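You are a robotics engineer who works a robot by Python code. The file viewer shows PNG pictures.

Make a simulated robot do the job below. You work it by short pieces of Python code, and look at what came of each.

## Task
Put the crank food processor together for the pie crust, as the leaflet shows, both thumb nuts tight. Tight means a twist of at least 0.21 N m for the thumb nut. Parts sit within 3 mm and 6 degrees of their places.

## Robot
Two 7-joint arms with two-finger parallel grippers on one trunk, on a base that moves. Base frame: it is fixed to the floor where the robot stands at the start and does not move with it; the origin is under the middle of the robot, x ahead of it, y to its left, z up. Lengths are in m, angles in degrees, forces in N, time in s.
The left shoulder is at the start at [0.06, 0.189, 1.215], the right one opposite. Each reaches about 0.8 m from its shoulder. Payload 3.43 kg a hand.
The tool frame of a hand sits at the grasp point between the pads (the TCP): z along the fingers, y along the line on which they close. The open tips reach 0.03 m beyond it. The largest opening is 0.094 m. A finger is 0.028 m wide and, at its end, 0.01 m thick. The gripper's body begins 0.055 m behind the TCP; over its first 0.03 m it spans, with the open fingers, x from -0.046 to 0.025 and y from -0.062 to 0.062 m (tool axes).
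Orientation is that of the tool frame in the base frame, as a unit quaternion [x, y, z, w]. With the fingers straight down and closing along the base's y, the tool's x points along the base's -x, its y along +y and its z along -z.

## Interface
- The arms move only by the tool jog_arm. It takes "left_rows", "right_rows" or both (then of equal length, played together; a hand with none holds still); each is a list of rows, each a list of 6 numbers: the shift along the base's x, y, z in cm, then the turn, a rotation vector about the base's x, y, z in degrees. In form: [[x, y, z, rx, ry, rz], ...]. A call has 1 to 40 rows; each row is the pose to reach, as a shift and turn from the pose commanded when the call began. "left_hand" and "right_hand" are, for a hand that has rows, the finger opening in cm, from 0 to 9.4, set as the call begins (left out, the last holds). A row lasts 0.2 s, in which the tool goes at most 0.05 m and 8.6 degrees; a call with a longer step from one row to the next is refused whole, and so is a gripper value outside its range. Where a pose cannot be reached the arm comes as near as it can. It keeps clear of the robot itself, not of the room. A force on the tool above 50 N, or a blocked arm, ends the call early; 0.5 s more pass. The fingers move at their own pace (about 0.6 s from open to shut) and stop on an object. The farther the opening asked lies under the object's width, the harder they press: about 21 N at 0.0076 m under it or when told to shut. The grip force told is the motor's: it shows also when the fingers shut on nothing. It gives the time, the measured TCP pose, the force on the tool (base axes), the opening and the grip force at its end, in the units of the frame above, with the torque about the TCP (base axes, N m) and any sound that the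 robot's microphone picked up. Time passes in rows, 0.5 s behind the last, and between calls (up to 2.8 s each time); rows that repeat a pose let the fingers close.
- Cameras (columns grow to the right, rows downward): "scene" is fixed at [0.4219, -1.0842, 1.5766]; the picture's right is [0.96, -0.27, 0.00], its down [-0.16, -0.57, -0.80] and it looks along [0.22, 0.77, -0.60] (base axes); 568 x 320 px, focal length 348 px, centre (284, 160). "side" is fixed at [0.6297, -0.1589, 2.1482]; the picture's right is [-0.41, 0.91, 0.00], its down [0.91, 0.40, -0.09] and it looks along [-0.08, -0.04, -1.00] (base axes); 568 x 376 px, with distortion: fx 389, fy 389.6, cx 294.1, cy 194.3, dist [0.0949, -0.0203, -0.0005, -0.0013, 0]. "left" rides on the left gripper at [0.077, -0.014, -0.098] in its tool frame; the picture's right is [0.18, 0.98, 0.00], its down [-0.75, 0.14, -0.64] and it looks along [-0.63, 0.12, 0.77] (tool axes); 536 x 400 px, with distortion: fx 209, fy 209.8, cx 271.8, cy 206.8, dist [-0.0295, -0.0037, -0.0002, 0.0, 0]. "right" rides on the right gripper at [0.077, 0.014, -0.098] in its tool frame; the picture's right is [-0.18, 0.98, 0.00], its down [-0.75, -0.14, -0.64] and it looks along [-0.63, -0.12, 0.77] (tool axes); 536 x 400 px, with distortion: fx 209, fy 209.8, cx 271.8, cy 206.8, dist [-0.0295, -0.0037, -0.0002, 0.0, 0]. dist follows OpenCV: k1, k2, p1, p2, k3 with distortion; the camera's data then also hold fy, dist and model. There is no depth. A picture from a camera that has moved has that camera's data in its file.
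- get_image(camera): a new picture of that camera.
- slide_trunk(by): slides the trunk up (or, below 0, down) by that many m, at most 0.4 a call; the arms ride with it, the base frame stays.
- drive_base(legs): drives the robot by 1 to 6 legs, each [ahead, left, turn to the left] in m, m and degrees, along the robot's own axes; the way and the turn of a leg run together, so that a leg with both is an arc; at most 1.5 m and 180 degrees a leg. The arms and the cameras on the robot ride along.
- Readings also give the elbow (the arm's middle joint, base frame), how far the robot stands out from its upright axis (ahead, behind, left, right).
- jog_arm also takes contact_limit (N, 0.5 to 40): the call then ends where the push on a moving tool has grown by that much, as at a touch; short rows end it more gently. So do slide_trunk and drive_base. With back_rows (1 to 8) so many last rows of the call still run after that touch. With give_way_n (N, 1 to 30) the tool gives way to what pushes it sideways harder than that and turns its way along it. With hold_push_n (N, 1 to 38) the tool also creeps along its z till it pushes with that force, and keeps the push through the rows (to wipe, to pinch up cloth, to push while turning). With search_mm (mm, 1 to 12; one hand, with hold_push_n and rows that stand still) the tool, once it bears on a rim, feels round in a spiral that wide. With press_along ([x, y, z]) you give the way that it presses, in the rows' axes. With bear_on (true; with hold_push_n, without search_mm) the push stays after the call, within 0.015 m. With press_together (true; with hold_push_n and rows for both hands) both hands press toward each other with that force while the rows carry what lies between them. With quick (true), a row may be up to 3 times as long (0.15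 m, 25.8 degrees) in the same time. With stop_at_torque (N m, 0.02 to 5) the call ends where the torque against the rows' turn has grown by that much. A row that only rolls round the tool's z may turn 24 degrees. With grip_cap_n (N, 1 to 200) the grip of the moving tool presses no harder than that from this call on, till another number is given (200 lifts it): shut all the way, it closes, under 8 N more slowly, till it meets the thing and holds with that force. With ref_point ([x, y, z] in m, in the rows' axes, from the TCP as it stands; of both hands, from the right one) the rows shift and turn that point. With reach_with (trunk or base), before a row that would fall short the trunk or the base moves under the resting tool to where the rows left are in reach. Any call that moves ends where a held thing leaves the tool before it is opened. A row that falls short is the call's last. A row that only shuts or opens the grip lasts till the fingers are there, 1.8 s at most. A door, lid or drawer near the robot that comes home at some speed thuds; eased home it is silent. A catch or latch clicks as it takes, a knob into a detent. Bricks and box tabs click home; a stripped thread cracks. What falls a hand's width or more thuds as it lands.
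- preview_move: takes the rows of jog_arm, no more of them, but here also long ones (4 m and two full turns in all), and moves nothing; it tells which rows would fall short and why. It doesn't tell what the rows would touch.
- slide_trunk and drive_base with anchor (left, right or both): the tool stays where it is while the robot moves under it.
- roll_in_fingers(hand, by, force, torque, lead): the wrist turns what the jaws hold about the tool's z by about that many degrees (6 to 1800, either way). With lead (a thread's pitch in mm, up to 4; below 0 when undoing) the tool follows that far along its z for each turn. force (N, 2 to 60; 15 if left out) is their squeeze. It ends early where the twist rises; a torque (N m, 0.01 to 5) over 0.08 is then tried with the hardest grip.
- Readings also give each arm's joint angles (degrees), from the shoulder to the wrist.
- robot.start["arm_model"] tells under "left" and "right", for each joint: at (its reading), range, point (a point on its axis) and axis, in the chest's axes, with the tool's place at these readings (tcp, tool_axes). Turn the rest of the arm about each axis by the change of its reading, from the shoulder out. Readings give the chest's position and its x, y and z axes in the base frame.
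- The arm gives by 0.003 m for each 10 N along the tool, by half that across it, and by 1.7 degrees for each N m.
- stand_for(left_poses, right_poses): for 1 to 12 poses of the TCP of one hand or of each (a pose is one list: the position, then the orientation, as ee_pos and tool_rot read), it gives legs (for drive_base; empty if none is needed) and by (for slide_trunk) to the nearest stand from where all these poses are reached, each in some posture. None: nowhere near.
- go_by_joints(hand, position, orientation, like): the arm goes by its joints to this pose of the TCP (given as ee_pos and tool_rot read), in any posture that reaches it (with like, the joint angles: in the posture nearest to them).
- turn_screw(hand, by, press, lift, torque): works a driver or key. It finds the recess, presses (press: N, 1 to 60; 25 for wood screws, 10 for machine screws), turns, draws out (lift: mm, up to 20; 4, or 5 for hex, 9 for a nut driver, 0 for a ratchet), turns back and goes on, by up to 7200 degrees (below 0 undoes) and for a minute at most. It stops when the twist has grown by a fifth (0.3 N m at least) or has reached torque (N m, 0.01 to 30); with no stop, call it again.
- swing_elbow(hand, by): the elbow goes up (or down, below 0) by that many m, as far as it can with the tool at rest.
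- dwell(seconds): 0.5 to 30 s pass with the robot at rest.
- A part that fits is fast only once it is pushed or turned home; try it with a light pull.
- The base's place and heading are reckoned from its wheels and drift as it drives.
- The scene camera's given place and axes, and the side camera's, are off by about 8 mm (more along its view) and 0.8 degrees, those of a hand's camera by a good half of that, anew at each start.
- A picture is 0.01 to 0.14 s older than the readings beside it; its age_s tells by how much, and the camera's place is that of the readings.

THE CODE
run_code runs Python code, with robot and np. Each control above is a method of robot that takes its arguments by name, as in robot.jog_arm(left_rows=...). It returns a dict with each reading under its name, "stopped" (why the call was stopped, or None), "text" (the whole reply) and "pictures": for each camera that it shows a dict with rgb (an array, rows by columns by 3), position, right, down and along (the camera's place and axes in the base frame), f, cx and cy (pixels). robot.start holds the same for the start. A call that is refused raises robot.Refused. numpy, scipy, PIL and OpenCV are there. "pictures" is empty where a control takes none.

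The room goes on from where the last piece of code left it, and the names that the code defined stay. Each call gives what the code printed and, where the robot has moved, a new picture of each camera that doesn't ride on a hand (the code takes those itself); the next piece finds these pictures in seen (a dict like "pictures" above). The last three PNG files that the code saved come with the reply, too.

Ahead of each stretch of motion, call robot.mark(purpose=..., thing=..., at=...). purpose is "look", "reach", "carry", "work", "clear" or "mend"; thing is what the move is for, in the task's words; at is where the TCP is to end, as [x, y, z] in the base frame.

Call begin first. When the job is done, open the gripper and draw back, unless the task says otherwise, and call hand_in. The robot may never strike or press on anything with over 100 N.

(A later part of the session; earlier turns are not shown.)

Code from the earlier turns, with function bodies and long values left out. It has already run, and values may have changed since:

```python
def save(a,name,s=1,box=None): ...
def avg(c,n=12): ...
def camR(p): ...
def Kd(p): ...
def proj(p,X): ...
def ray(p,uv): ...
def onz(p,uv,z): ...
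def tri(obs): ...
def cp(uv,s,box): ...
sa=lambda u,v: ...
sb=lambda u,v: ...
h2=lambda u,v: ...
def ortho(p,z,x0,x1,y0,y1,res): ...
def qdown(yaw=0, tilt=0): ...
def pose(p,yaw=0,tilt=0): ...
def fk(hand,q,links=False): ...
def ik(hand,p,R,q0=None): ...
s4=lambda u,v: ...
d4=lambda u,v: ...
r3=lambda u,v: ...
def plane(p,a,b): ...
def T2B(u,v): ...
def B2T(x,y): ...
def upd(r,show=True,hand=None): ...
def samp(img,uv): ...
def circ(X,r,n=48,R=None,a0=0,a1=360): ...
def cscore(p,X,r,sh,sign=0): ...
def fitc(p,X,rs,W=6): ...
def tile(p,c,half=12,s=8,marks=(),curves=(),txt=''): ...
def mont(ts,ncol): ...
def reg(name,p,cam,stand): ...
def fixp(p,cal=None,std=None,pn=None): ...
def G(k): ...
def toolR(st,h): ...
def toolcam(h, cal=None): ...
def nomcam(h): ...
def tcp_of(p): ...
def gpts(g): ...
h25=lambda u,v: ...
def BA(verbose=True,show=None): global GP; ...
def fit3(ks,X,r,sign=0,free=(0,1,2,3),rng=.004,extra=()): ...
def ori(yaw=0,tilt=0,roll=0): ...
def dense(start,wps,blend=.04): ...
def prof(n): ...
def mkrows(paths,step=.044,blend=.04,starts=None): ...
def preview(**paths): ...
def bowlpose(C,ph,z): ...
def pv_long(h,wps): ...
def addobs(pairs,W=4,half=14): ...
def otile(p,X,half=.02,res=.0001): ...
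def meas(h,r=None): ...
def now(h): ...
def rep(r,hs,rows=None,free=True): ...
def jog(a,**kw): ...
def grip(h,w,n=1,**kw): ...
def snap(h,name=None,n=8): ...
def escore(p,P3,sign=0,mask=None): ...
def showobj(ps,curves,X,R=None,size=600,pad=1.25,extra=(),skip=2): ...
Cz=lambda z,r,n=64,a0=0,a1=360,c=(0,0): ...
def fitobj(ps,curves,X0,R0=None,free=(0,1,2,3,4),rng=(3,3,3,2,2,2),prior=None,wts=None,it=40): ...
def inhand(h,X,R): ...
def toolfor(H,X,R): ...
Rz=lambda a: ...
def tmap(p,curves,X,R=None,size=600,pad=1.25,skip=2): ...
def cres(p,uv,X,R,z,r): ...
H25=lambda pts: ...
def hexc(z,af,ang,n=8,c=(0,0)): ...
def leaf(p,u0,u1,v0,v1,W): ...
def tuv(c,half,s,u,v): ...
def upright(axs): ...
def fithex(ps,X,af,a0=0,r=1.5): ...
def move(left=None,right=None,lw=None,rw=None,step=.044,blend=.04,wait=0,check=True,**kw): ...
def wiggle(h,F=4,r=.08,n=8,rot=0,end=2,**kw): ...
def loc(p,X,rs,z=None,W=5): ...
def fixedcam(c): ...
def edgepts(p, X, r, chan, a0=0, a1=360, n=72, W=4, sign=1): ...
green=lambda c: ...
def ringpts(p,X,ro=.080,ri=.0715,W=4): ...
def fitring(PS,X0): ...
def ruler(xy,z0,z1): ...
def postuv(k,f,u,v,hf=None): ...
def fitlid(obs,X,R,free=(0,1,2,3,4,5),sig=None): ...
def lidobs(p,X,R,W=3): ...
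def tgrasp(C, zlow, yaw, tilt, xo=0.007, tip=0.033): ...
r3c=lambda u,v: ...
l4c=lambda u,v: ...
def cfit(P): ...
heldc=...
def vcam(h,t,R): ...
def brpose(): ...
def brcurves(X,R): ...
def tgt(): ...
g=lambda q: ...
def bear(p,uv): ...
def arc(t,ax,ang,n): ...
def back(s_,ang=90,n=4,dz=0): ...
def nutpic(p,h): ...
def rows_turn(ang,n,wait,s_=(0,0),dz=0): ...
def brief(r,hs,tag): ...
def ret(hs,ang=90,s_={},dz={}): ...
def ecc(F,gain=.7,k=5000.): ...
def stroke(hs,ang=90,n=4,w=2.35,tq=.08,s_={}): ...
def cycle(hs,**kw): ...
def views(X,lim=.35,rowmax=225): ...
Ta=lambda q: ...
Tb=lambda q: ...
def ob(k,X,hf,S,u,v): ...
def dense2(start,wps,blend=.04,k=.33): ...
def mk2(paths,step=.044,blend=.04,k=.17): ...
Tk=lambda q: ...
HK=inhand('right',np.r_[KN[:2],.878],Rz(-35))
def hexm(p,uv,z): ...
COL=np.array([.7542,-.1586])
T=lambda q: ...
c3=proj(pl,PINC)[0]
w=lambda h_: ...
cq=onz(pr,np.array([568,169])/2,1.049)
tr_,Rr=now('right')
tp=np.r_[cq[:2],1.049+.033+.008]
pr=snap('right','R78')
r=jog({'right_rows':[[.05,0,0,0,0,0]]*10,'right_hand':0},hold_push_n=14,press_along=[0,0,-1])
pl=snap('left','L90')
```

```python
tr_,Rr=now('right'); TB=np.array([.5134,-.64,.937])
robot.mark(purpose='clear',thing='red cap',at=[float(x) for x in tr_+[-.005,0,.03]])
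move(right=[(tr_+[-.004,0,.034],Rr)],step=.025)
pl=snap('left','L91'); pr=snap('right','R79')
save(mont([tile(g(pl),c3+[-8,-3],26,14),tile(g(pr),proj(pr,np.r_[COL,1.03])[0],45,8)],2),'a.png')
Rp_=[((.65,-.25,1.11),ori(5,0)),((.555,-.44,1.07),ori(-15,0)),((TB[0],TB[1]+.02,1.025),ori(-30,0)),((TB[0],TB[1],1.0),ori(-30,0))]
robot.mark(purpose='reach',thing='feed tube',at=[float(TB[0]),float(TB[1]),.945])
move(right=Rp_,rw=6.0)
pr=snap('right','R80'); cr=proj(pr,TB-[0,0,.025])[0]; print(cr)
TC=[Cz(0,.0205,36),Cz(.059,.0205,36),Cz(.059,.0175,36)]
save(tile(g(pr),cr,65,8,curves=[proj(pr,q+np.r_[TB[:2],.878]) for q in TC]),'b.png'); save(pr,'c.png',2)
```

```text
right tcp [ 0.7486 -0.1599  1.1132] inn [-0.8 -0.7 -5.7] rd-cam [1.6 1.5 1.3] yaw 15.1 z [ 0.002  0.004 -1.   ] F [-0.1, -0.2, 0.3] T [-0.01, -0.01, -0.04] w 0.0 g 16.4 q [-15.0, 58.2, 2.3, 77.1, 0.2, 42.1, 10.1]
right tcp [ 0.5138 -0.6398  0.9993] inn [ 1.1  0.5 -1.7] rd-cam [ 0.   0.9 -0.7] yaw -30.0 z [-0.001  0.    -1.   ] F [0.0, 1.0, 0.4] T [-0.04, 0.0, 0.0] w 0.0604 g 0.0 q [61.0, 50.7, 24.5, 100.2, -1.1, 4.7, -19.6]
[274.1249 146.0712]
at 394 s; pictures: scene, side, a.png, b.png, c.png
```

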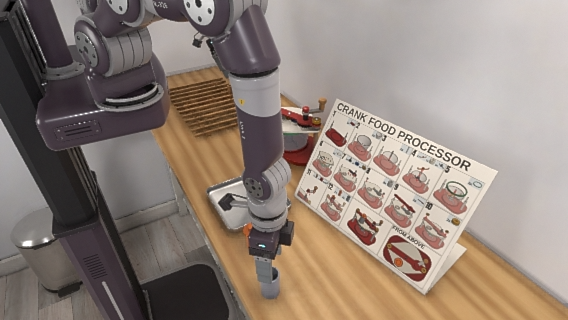

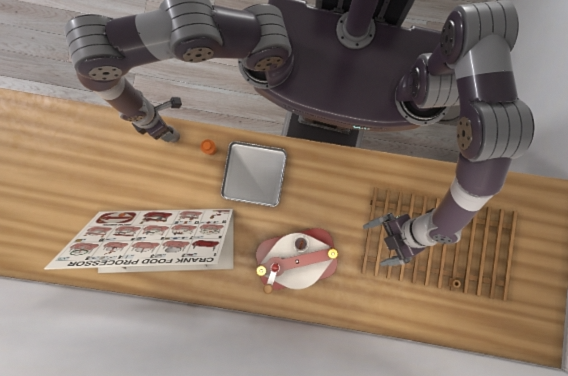

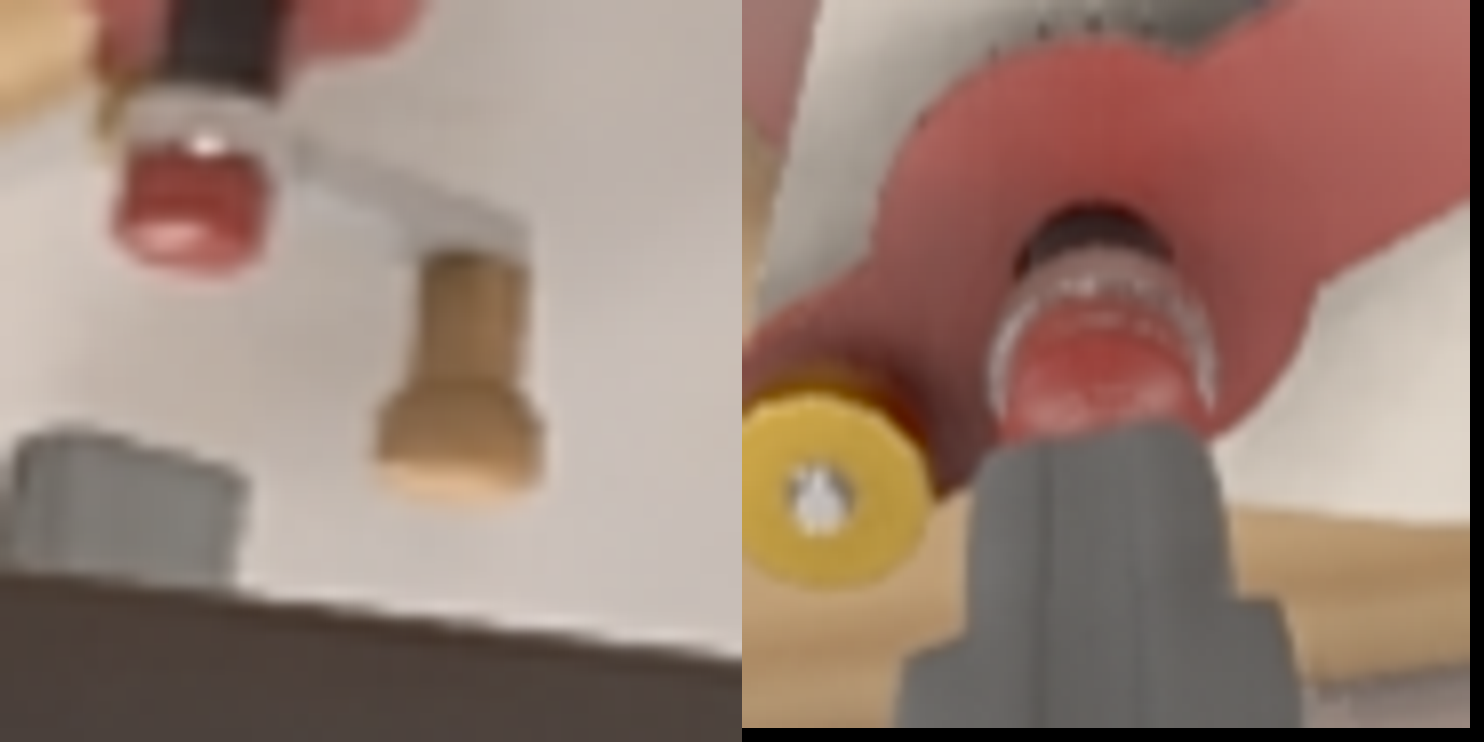

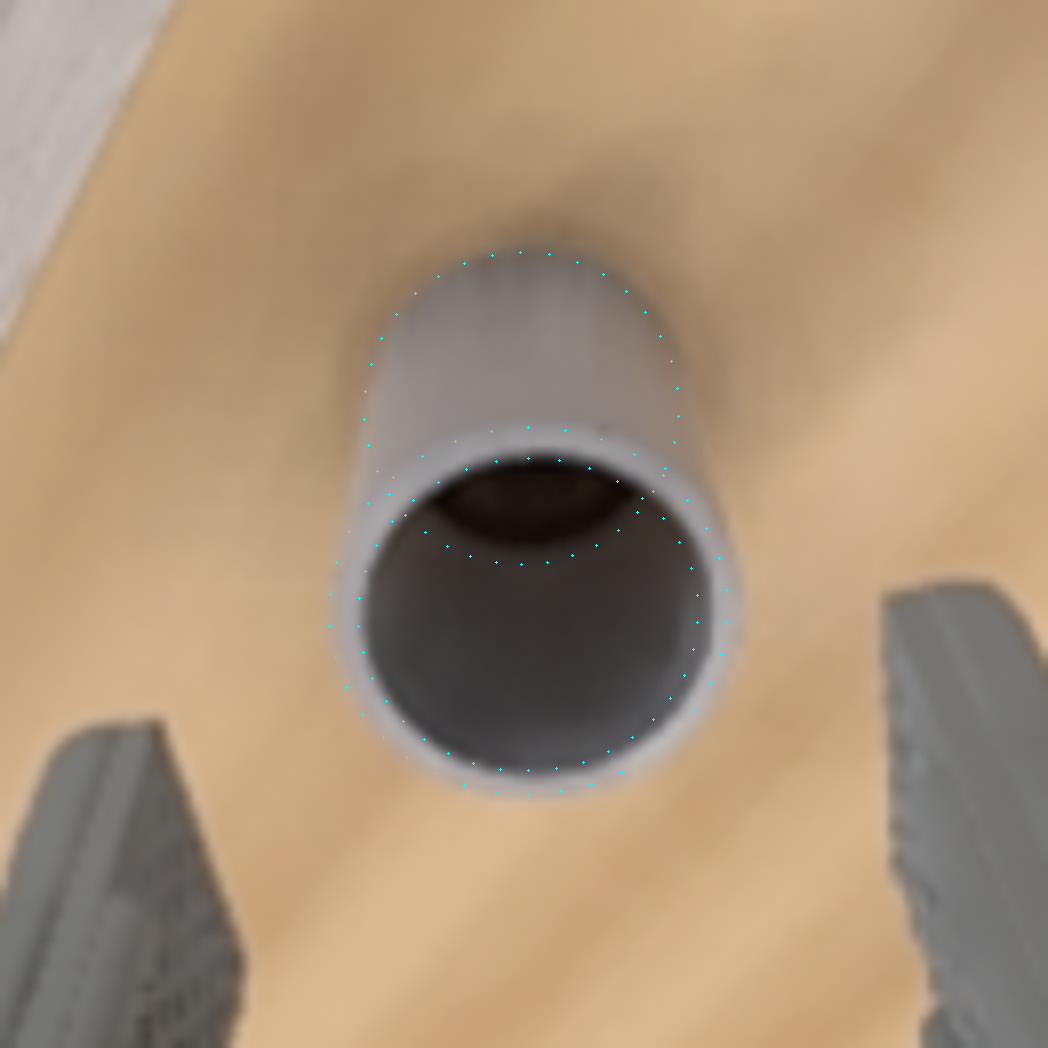

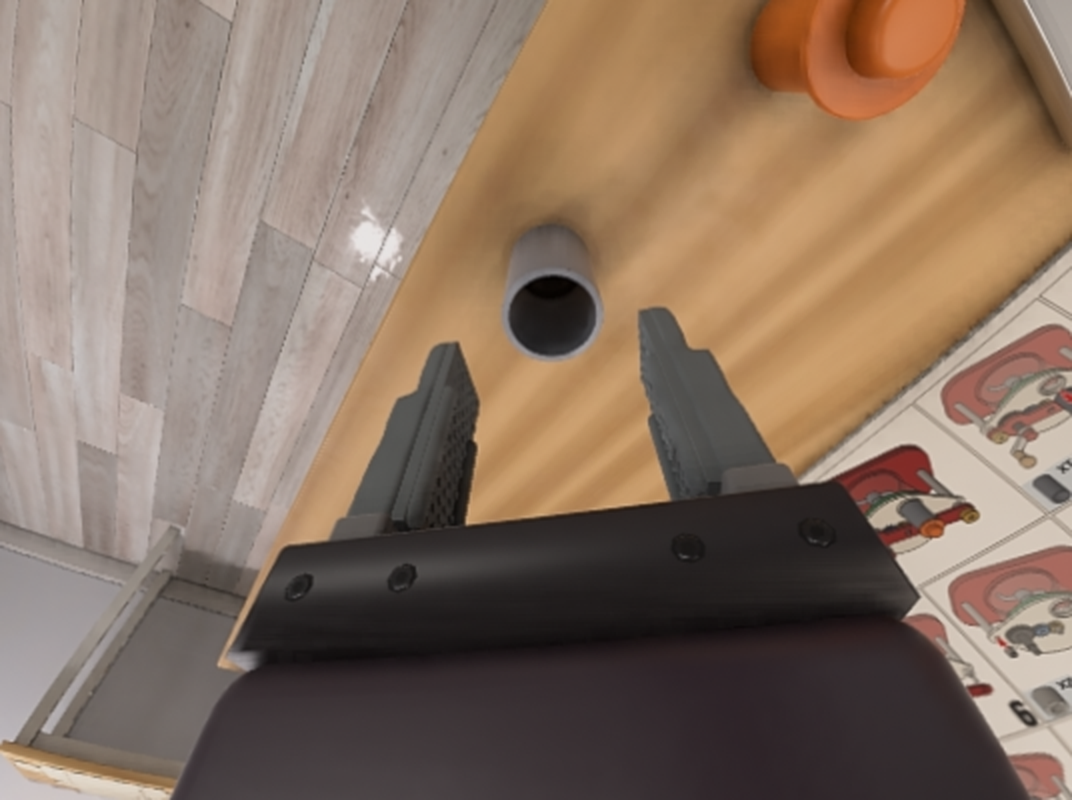

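```python
T=lambda q:tuv(cr,65,8,*q)
inn=[(365,610),(400,520),(470,467),(540,453),(610,467),(680,522),(712,610),(690,695),(625,755),(540,774),(455,757),(390,697)]
for z in(.936,.938): print(z,cfit(onz(pr,np.array([T(q) for q in inn]),z)))
print(cfit(onz(pr,np.array([T(q) for q in((378,350),(420,288),(475,257),(530,248),(590,262),(640,298),(678,360))]),.878)))
cc,rt,_=cfit(onz(pr,np.array([T(q) for q in inn]),.938)); TB=np.r_[cc,.938]
gt=np.r_[cc,.946]
move(right=[(gt+[0,0,.025],ori(-30)),(gt,ori(-30))],step=.022,blend=.01)
grip('right',0)
pr=snap('right','R81'); cr=proj(pr,TB-[0,0,.028])[0]; print(cr)
TC=[Cz(0,.0207,36),Cz(.060,.0207,36),Cz(.060,.0178,36)]
save(tile(g(pr),cr,80,7,curves=[proj(pr,q+np.r_[TB[:2],.878]) for q in TC]),'b.png')
```

```text
0.936 (array([ 0.5146, -0.6395]), np.float64(0.018084499668612183), array([-0. , -0. ,  0.1,  0.1,  0. , -0.2, -0.1,  0.1,  0.2, -0.1,  0.1, -0.2]))
0.938 (array([ 0.5138, -0.6389]), np.float64(0.017857230954526505), array([-0. , -0. ,  0.1,  0.1,  0. , -0.2, -0.1,  0.1,  0.2, -0.1,  0.1, -0.2]))
(array([ 0.5136, -0.6395]), np.float64(0.0207096403443985), array([-0.1,  0.1, -0. ,  0.1, -0. , -0.1,  0.1]))
right tcp [ 0.5137 -0.6392  0.9459] inn [-0.3 -0.7 -0.3] rd-cam [ 0.5 -0.2  0.4] yaw -30.0 z [-0.001  0.    -1.   ] F [-0.6, 0.2, -0.2] T [-0.01, 0.01, 0.0] w 0.0604 g 0.0 q [61.0, 60.0, 25.7, 92.6, -2.4, 1.8, -18.4]
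right tcp [ 0.5138 -0.6392  0.9457] inn [ 0.3 -0.1 -0.3] rd-cam [-0.   1.8  0.9] yaw -29.9 z [-0.001  0.001 -1.   ] F [0.22, -0.1, 0.27] T [0.0, -0.01, 0.02] w 0.0413 g 20.9 q [61.1, 60.1, 25.3, 93.1, -0.7, 1.5, -20.2]
[276.0196 175.372 ]
at 397 s; pictures: scene, side, b.png
```

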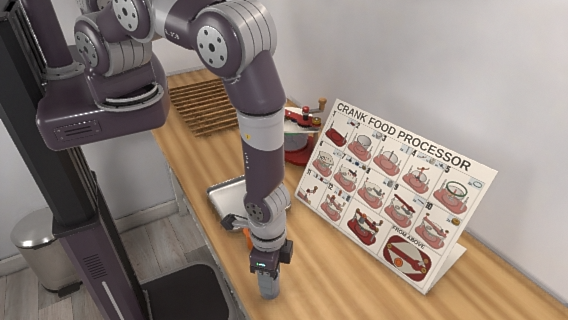

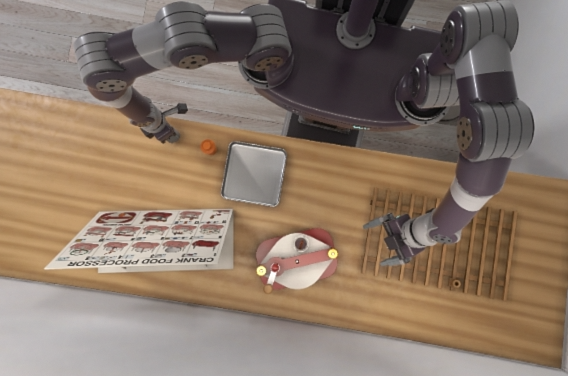

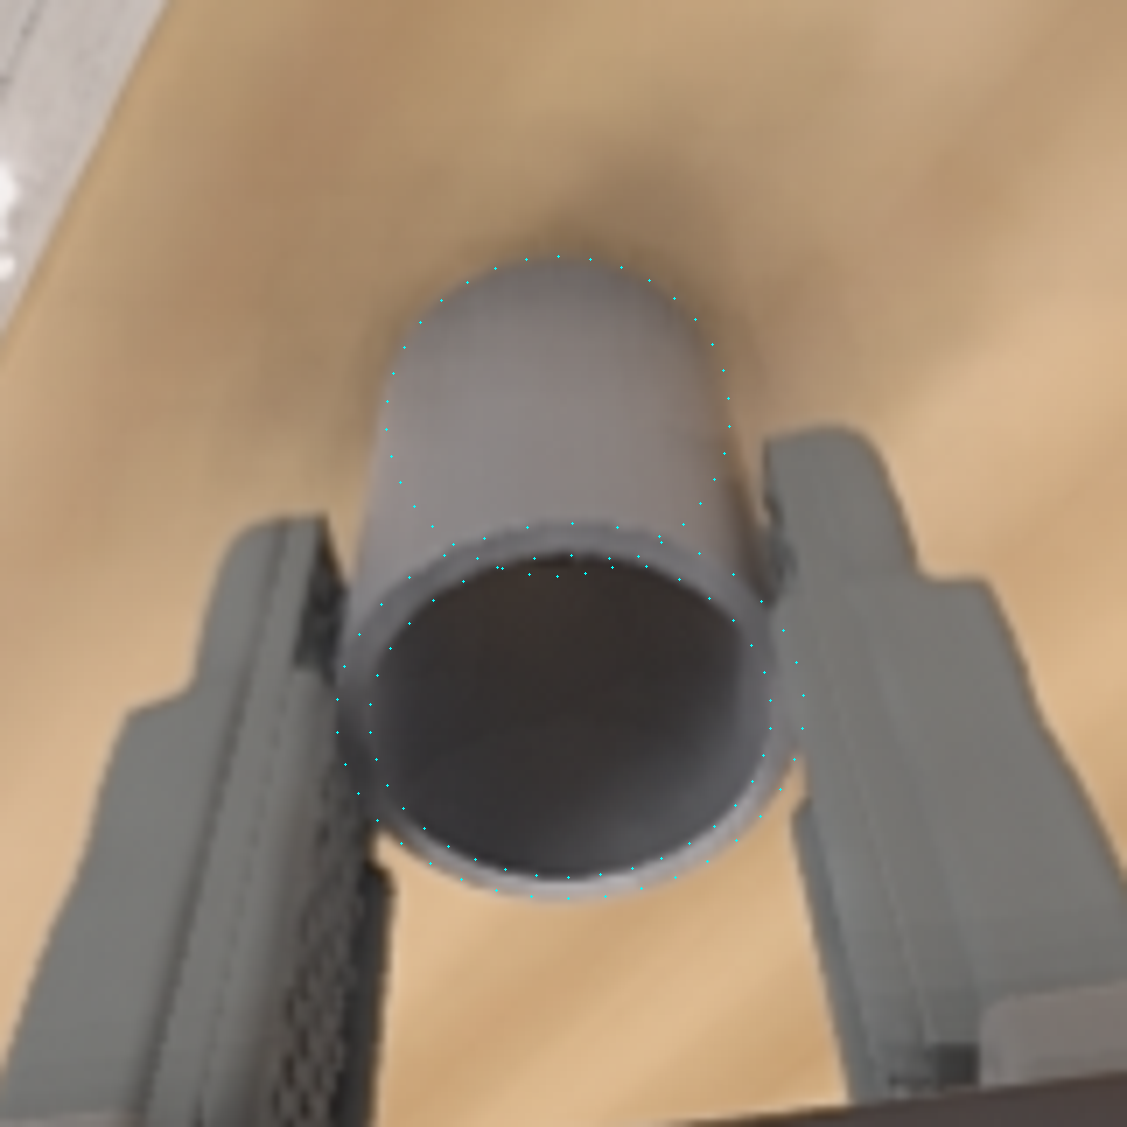

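```python
HT=inhand('right',np.r_[TB[:2],.878],Rz(-30)); FC=np.array([.6656,-.1176,.994])
ht=toolfor(HT,FC+[0,0,.035],Rz(20)); print(ht[0])
tr_,Rr=now('right')
Rp_=[(tr_+[.003,0,.09],Rr),((.56,-.5,1.085),ori(-18,0)),((.60,-.3,1.105),ori(0,0)),((.655,-.15,1.105),ori(17,0)),ht]
robot.mark(purpose='carry',thing='feed tube',at=[float(FC[0]),float(FC[1]),1.057])
move(right=Rp_,blend=.05)
pr=snap('right','R82'); pl=snap('left','L92'); Xr=heldc('right',HT); print(Xr); cr=proj(pr,Xr-[0,0,.012])[0]; print(cr)
CO=[Cz(0,.0238,36),Cz(0,.0213,36)]
save(tile(g(pr),cr,55,11,curves=[proj(pr,q+Xr) for q in TC[:1]]+[proj(pr,q+FC) for q in CO]),'b.png'); save(pl,'a.png',2)
```

```text
[ 0.6659 -0.1178  1.0967]
right tcp [ 0.6665 -0.1179  1.0967] inn [ 1.5 -0.2 -0.1] rd-cam [0.9 0.3 0.5] yaw 20.1 z [-0.001 -0.001 -1.   ] F [0.0, 0.0, -0.3] T [0.01, 0.01, 0.0] w 0.0413 g 21.8 q [-24.5, 48.6, 13.2, 86.0, -0.2, 32.2, 14.9]
[ 0.6662 -0.1177  1.029 ]
[274.9868 149.6095]
at 401 s; pictures: scene, side, b.png, a.png
```

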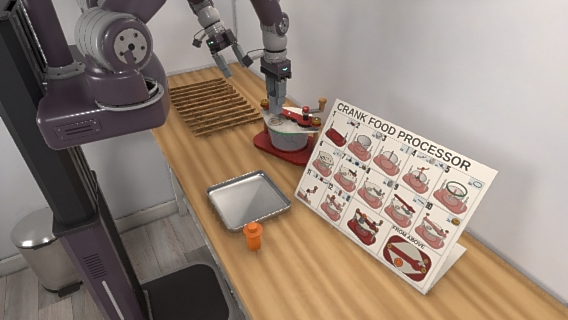

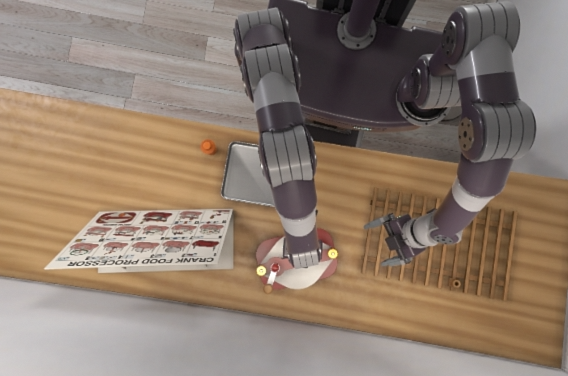

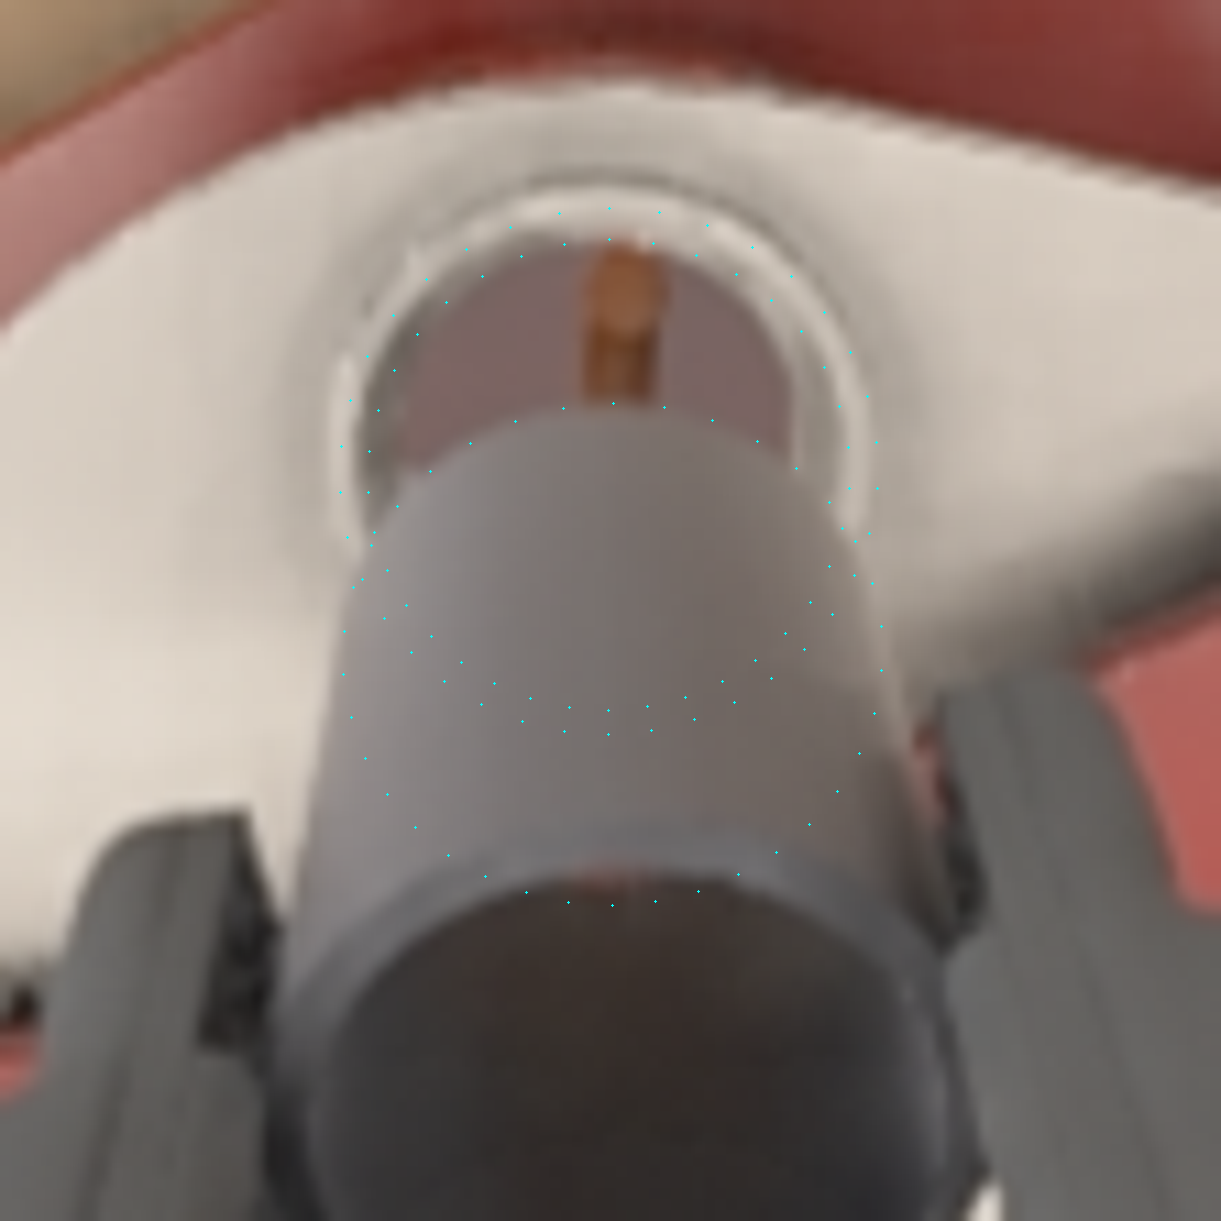

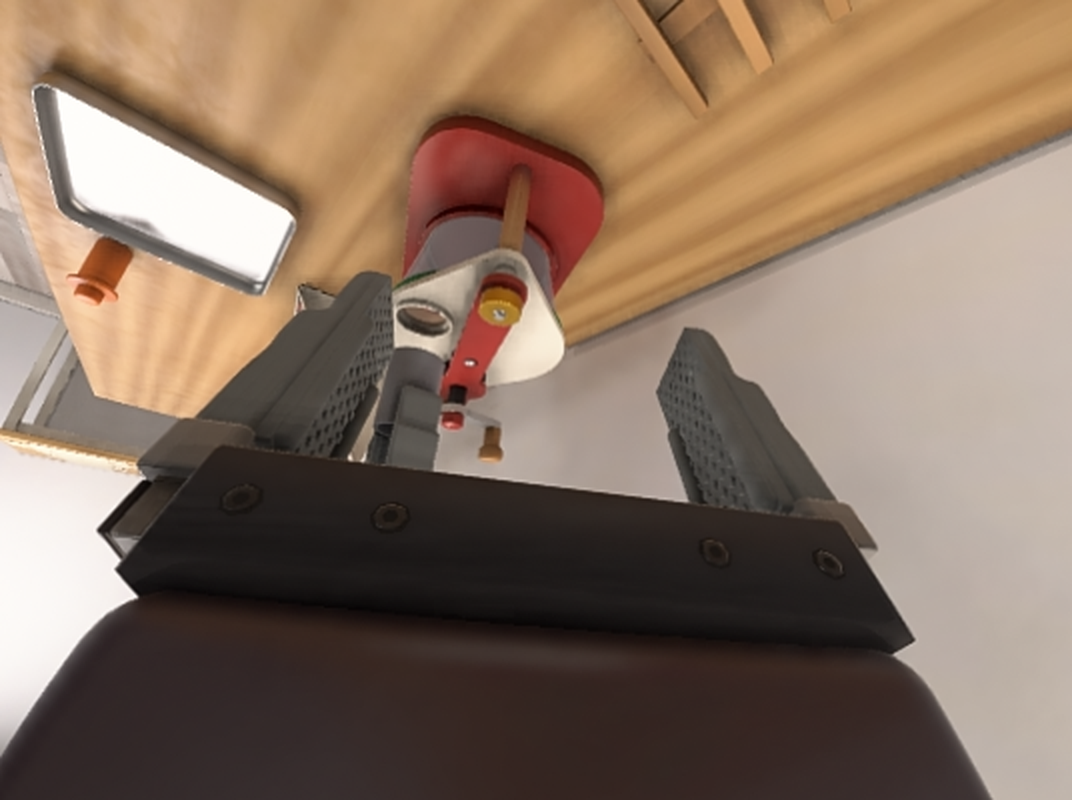

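```python
T=lambda q:tuv(cr,55,11,*q)
mid=[(343,480),(345,420),(372,335),(425,268),(500,222),(600,208),(700,228),(780,280),(835,360),(856,440),(853,505)]
inn=[(357,470),(362,400),(395,325),(450,272),(520,240),(600,232),(690,250),(765,297),(820,370),(842,450)]
print(cfit(onz(pr,np.array([T(q) for q in mid]),.994))); print(cfit(onz(pr,np.array([T(q) for q in inn]),.994)))
c4=proj(pl,FC+[0,0,.02])[0]; print(c4)
save(tile(g(pl),c4,30,18,curves=[proj(pl,q+Xr) for q in TC[:1]]+[proj(pl,q+FC) for q in CO]),'a.png')
```

```text
(array([ 0.6645, -0.1187]), np.float64(0.02272151262731439), array([-0.2, -0.1,  0.1,  0.3,  0.2, -0.2, -0.2, -0.1, -0.1,  0.1,  0.2]))
(array([ 0.6652, -0.1188]), np.float64(0.021525291994697535), array([-0.4,  0. ,  0.4,  0.3,  0.1, -0.3, -0.3, -0.2,  0.1,  0.3]))
[210.2685 170.4578]
at 401 s; pictures: a.png
```

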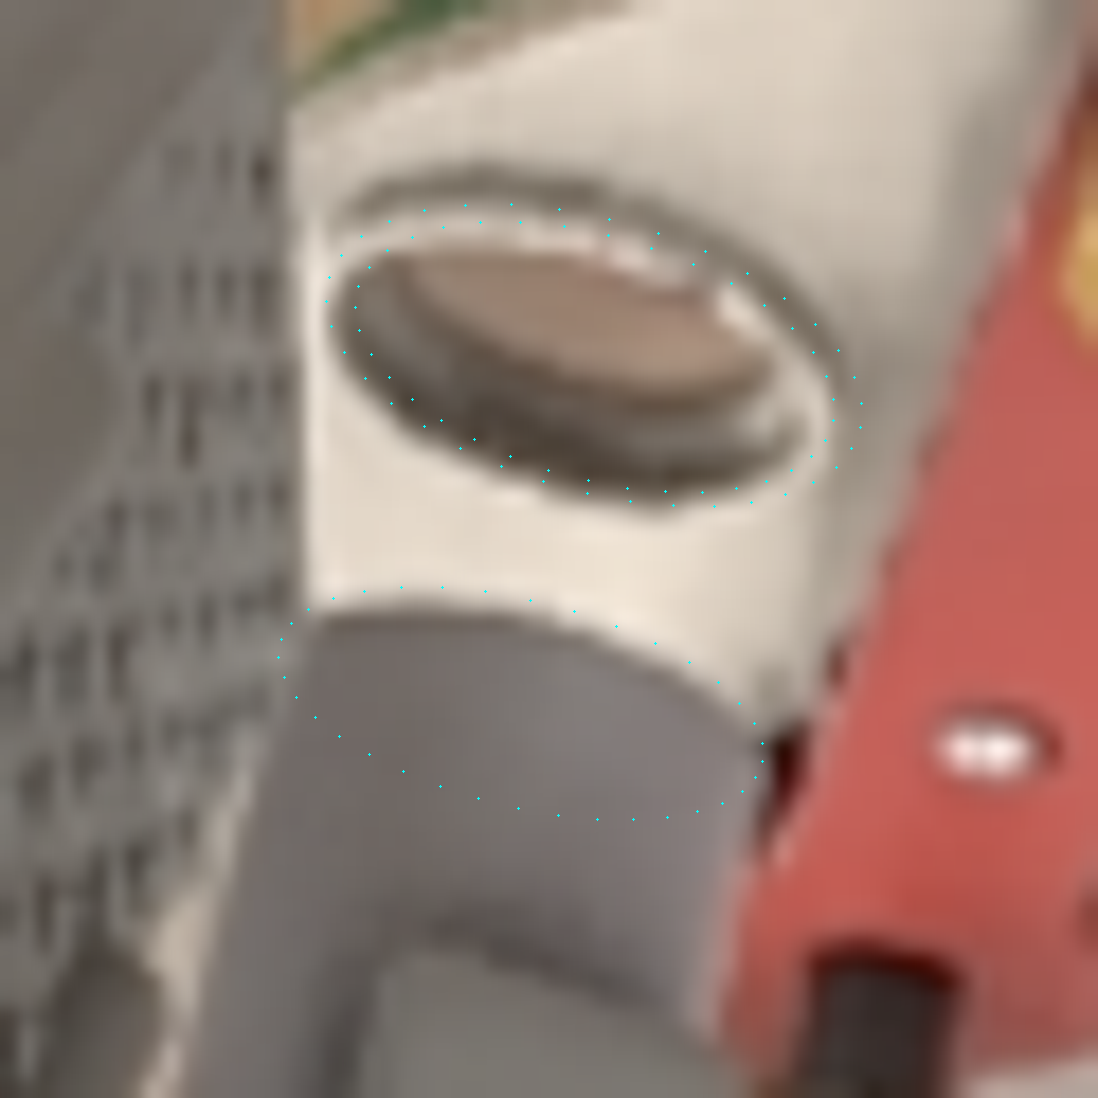

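```python
tr_,Rr=now('right'); t2=tr_+[-.0018,-.0012,0]; zb=lambda z:np.r_[t2[:2],z+.0677]
move(right=[(zb(1.012),Rr),(zb(.999),Rr)],step=.018,blend=.008)
r=move(right=[(zb(.986),Rr)],step=.003,contact_limit=5)
print(heldc('right',HT),r['right_ft_force'])
pr=snap('right','R83'); pl=snap('left','L93')
save(mont([tile(g(pl),c4,30,12),tile(g(pr),cr,45,8)],2),'b.png')
```

```text
right tcp [ 0.6644 -0.1192  1.0667] inn [-0.5 -0.1 -0. ] rd-cam [-0.3  2.8  1.2] yaw 20.1 z [-0.002 -0.002 -1.   ] F [0.1, -0.1, -0.8] T [0.0, 0.02, 0.0] w 0.0413 g 21.1 q [-24.6, 52.1, 14.5, 84.4, -0.3, 29.0, 15.0]
right tcp [ 0.6642 -0.1182  1.0639] inn None rd-cam [ 2.2  1.2 -0. ] yaw 20.2 z [-0.002 -0.003 -1.   ] F [-0.5, 0.7, 0.1] T [-0.01, 0.02, 0.02] w 0.0413 g 21.4 q [-24.6, 52.5, 14.6, 84.1, -0.2, 28.9, 15.0]
STOPPED: stopped in row 4 (right hand): the force on the tool changed by as much as was asked; the commanded pose now lies on the row's line, as far along as the tool got
[ 0.664  -0.1181  0.9962] [-0.5, 0.7, 0.1]
at 403 s; pictures: scene, side, b.png
```

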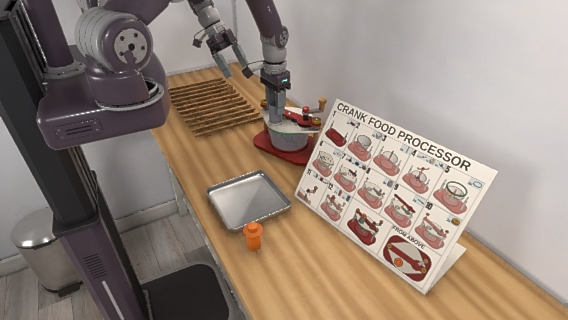

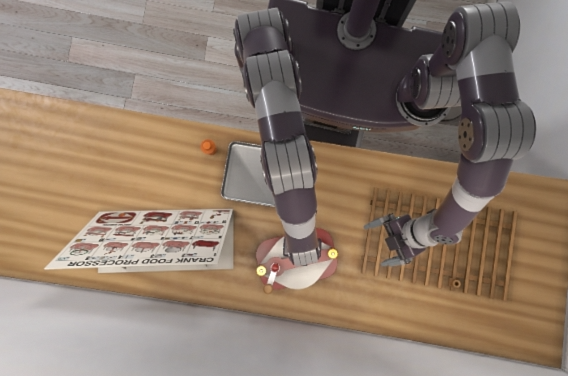

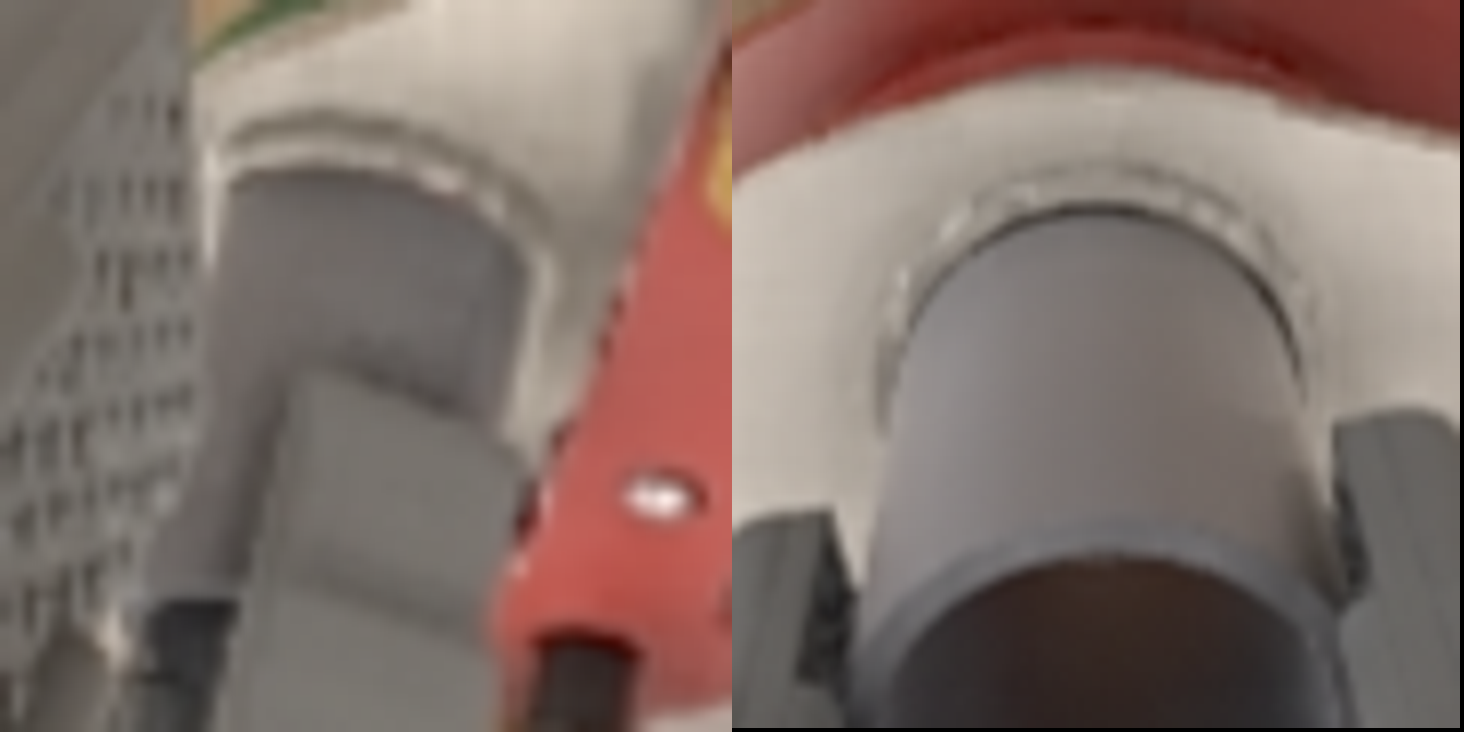

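```python
rows=[[-.03,.02,0,0,0,0],[-.06,.04,0,0,0,0]]+[[-.065,.04,0,0,0,0]]*6
r=jog({'right_rows':rows},hold_push_n=5,press_along=[0,0,-1])
print(heldc('right',HT),r['right_ft_force'])
pr=snap('right','R84'); pl=snap('left','L94')
save(mont([tile(g(pl),c4,30,12),tile(g(pr),cr,45,8)],2),'b.png')
```

```text
right tcp [ 0.6645 -0.1189  1.0577] inn None rd-cam [0.  2.8 1.6] yaw 20.1 z [-0.003 -0.001 -1.   ] F [0.24, 0.42, 0.91] T [0.07, 0.02, 0.02] w 0.0413 g 21.1 q [-24.5, 53.4, 14.8, 83.5, 0.0, 28.3, 14.7]
{'heard': 'snap'}
[ 0.6641 -0.1187  0.99  ] [0.9, -0.3, 3.7]
at 405 s; pictures: scene, side, b.png
```

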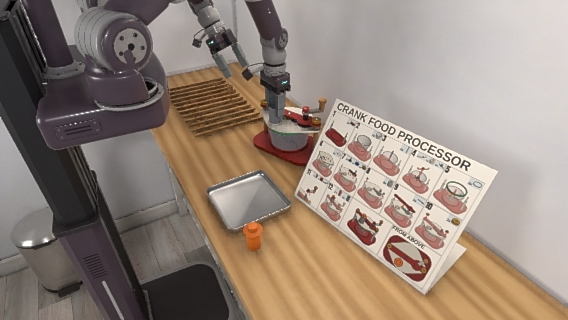

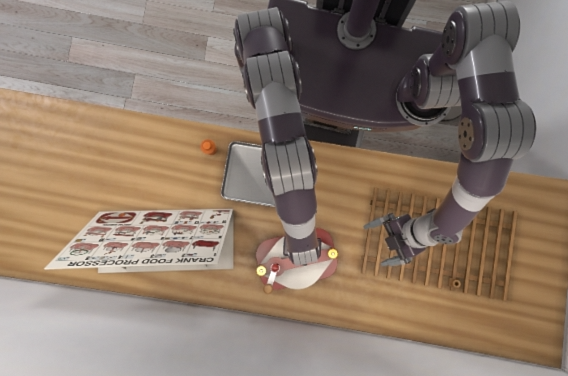

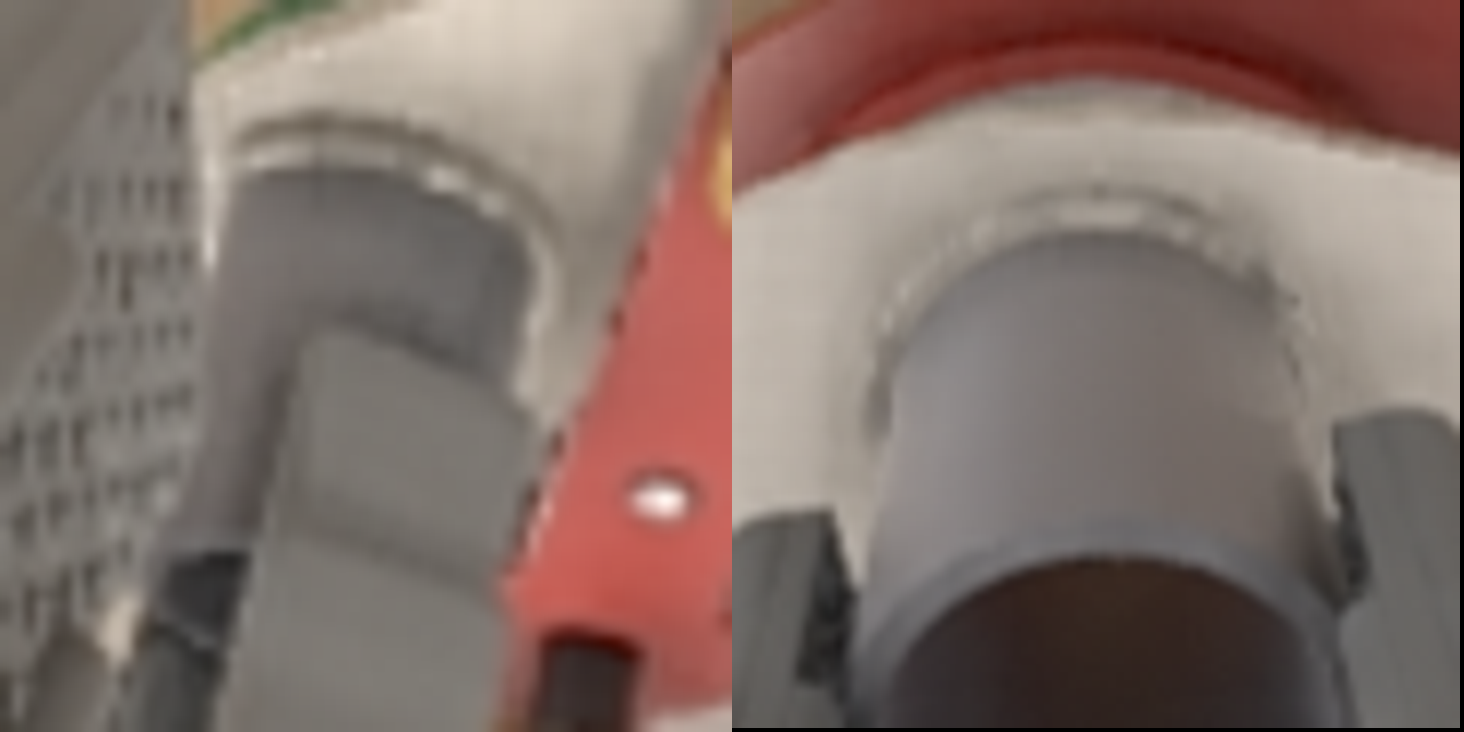

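```python
tr_,Rr=now('right'); PU=np.array([.506,-.51,.95])
robot.mark(purpose='clear',thing='feed tube',at=[float(x) for x in tr_+[0,0,.04]])
move(right=[(tr_+[0,0,.045],Rr)],rw=5.6,wait=1,step=.025)
pr=snap('right','R85'); save(tile(g(pr),proj(pr,np.r_[FC[:2],1.025])[0],60,7),'a.png')
Rp_=[((.60,-.27,1.10),ori(5,0)),((.525,-.45,1.055),ori(-15,0)),((PU[0],PU[1],1.012),ori(-20,0))]
robot.mark(purpose='reach',thing='pusher',at=[float(PU[0]),float(PU[1]),.975])
move(right=Rp_,rw=4.2)
pr=snap('right','R86'); cr=proj(pr,PU-[0,0,.03])[0]; print(cr)
save(tile(g(pr),cr,55,11),'b.png')
sc=fixedcam('scene'); s1=G('scene'); cs_=proj(s1,PU-[0,0,.035])[0]; print(cs_); save(tile(g(s1),cs_,22,18),'c.png')
```

```text
right tcp [ 0.6643 -0.1186  1.1019] inn [-0.4  0.7 -2. ] rd-cam [-1.   2.7 -0.7] yaw 20.1 z [-0.002 -0.001 -1.   ] F [0.5, -0.7, -0.7] T [-0.02, 0.02, -0.01] w 0.0562 g 0.1 q [-24.6, 47.3, 13.9, 86.8, 0.0, 32.1, 14.8]
right tcp [ 0.5062 -0.51    1.0113] inn [ 0.4  0.  -1.7] rd-cam [0.9 1.4 2. ] yaw -20.0 z [ 0.002 -0.    -1.   ] F [0.7, -0.7, 0.3] T [0.0, -0.03, 0.0] w 0.0422 g 0.0 q [43.4, 40.0, 37.8, 113.3, -0.3, -11.6, -12.8]
[274.3149 144.0657]
[253.5623 236.489 ]
at 411 s; pictures: scene, side, a.png, b.png, c.png
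```

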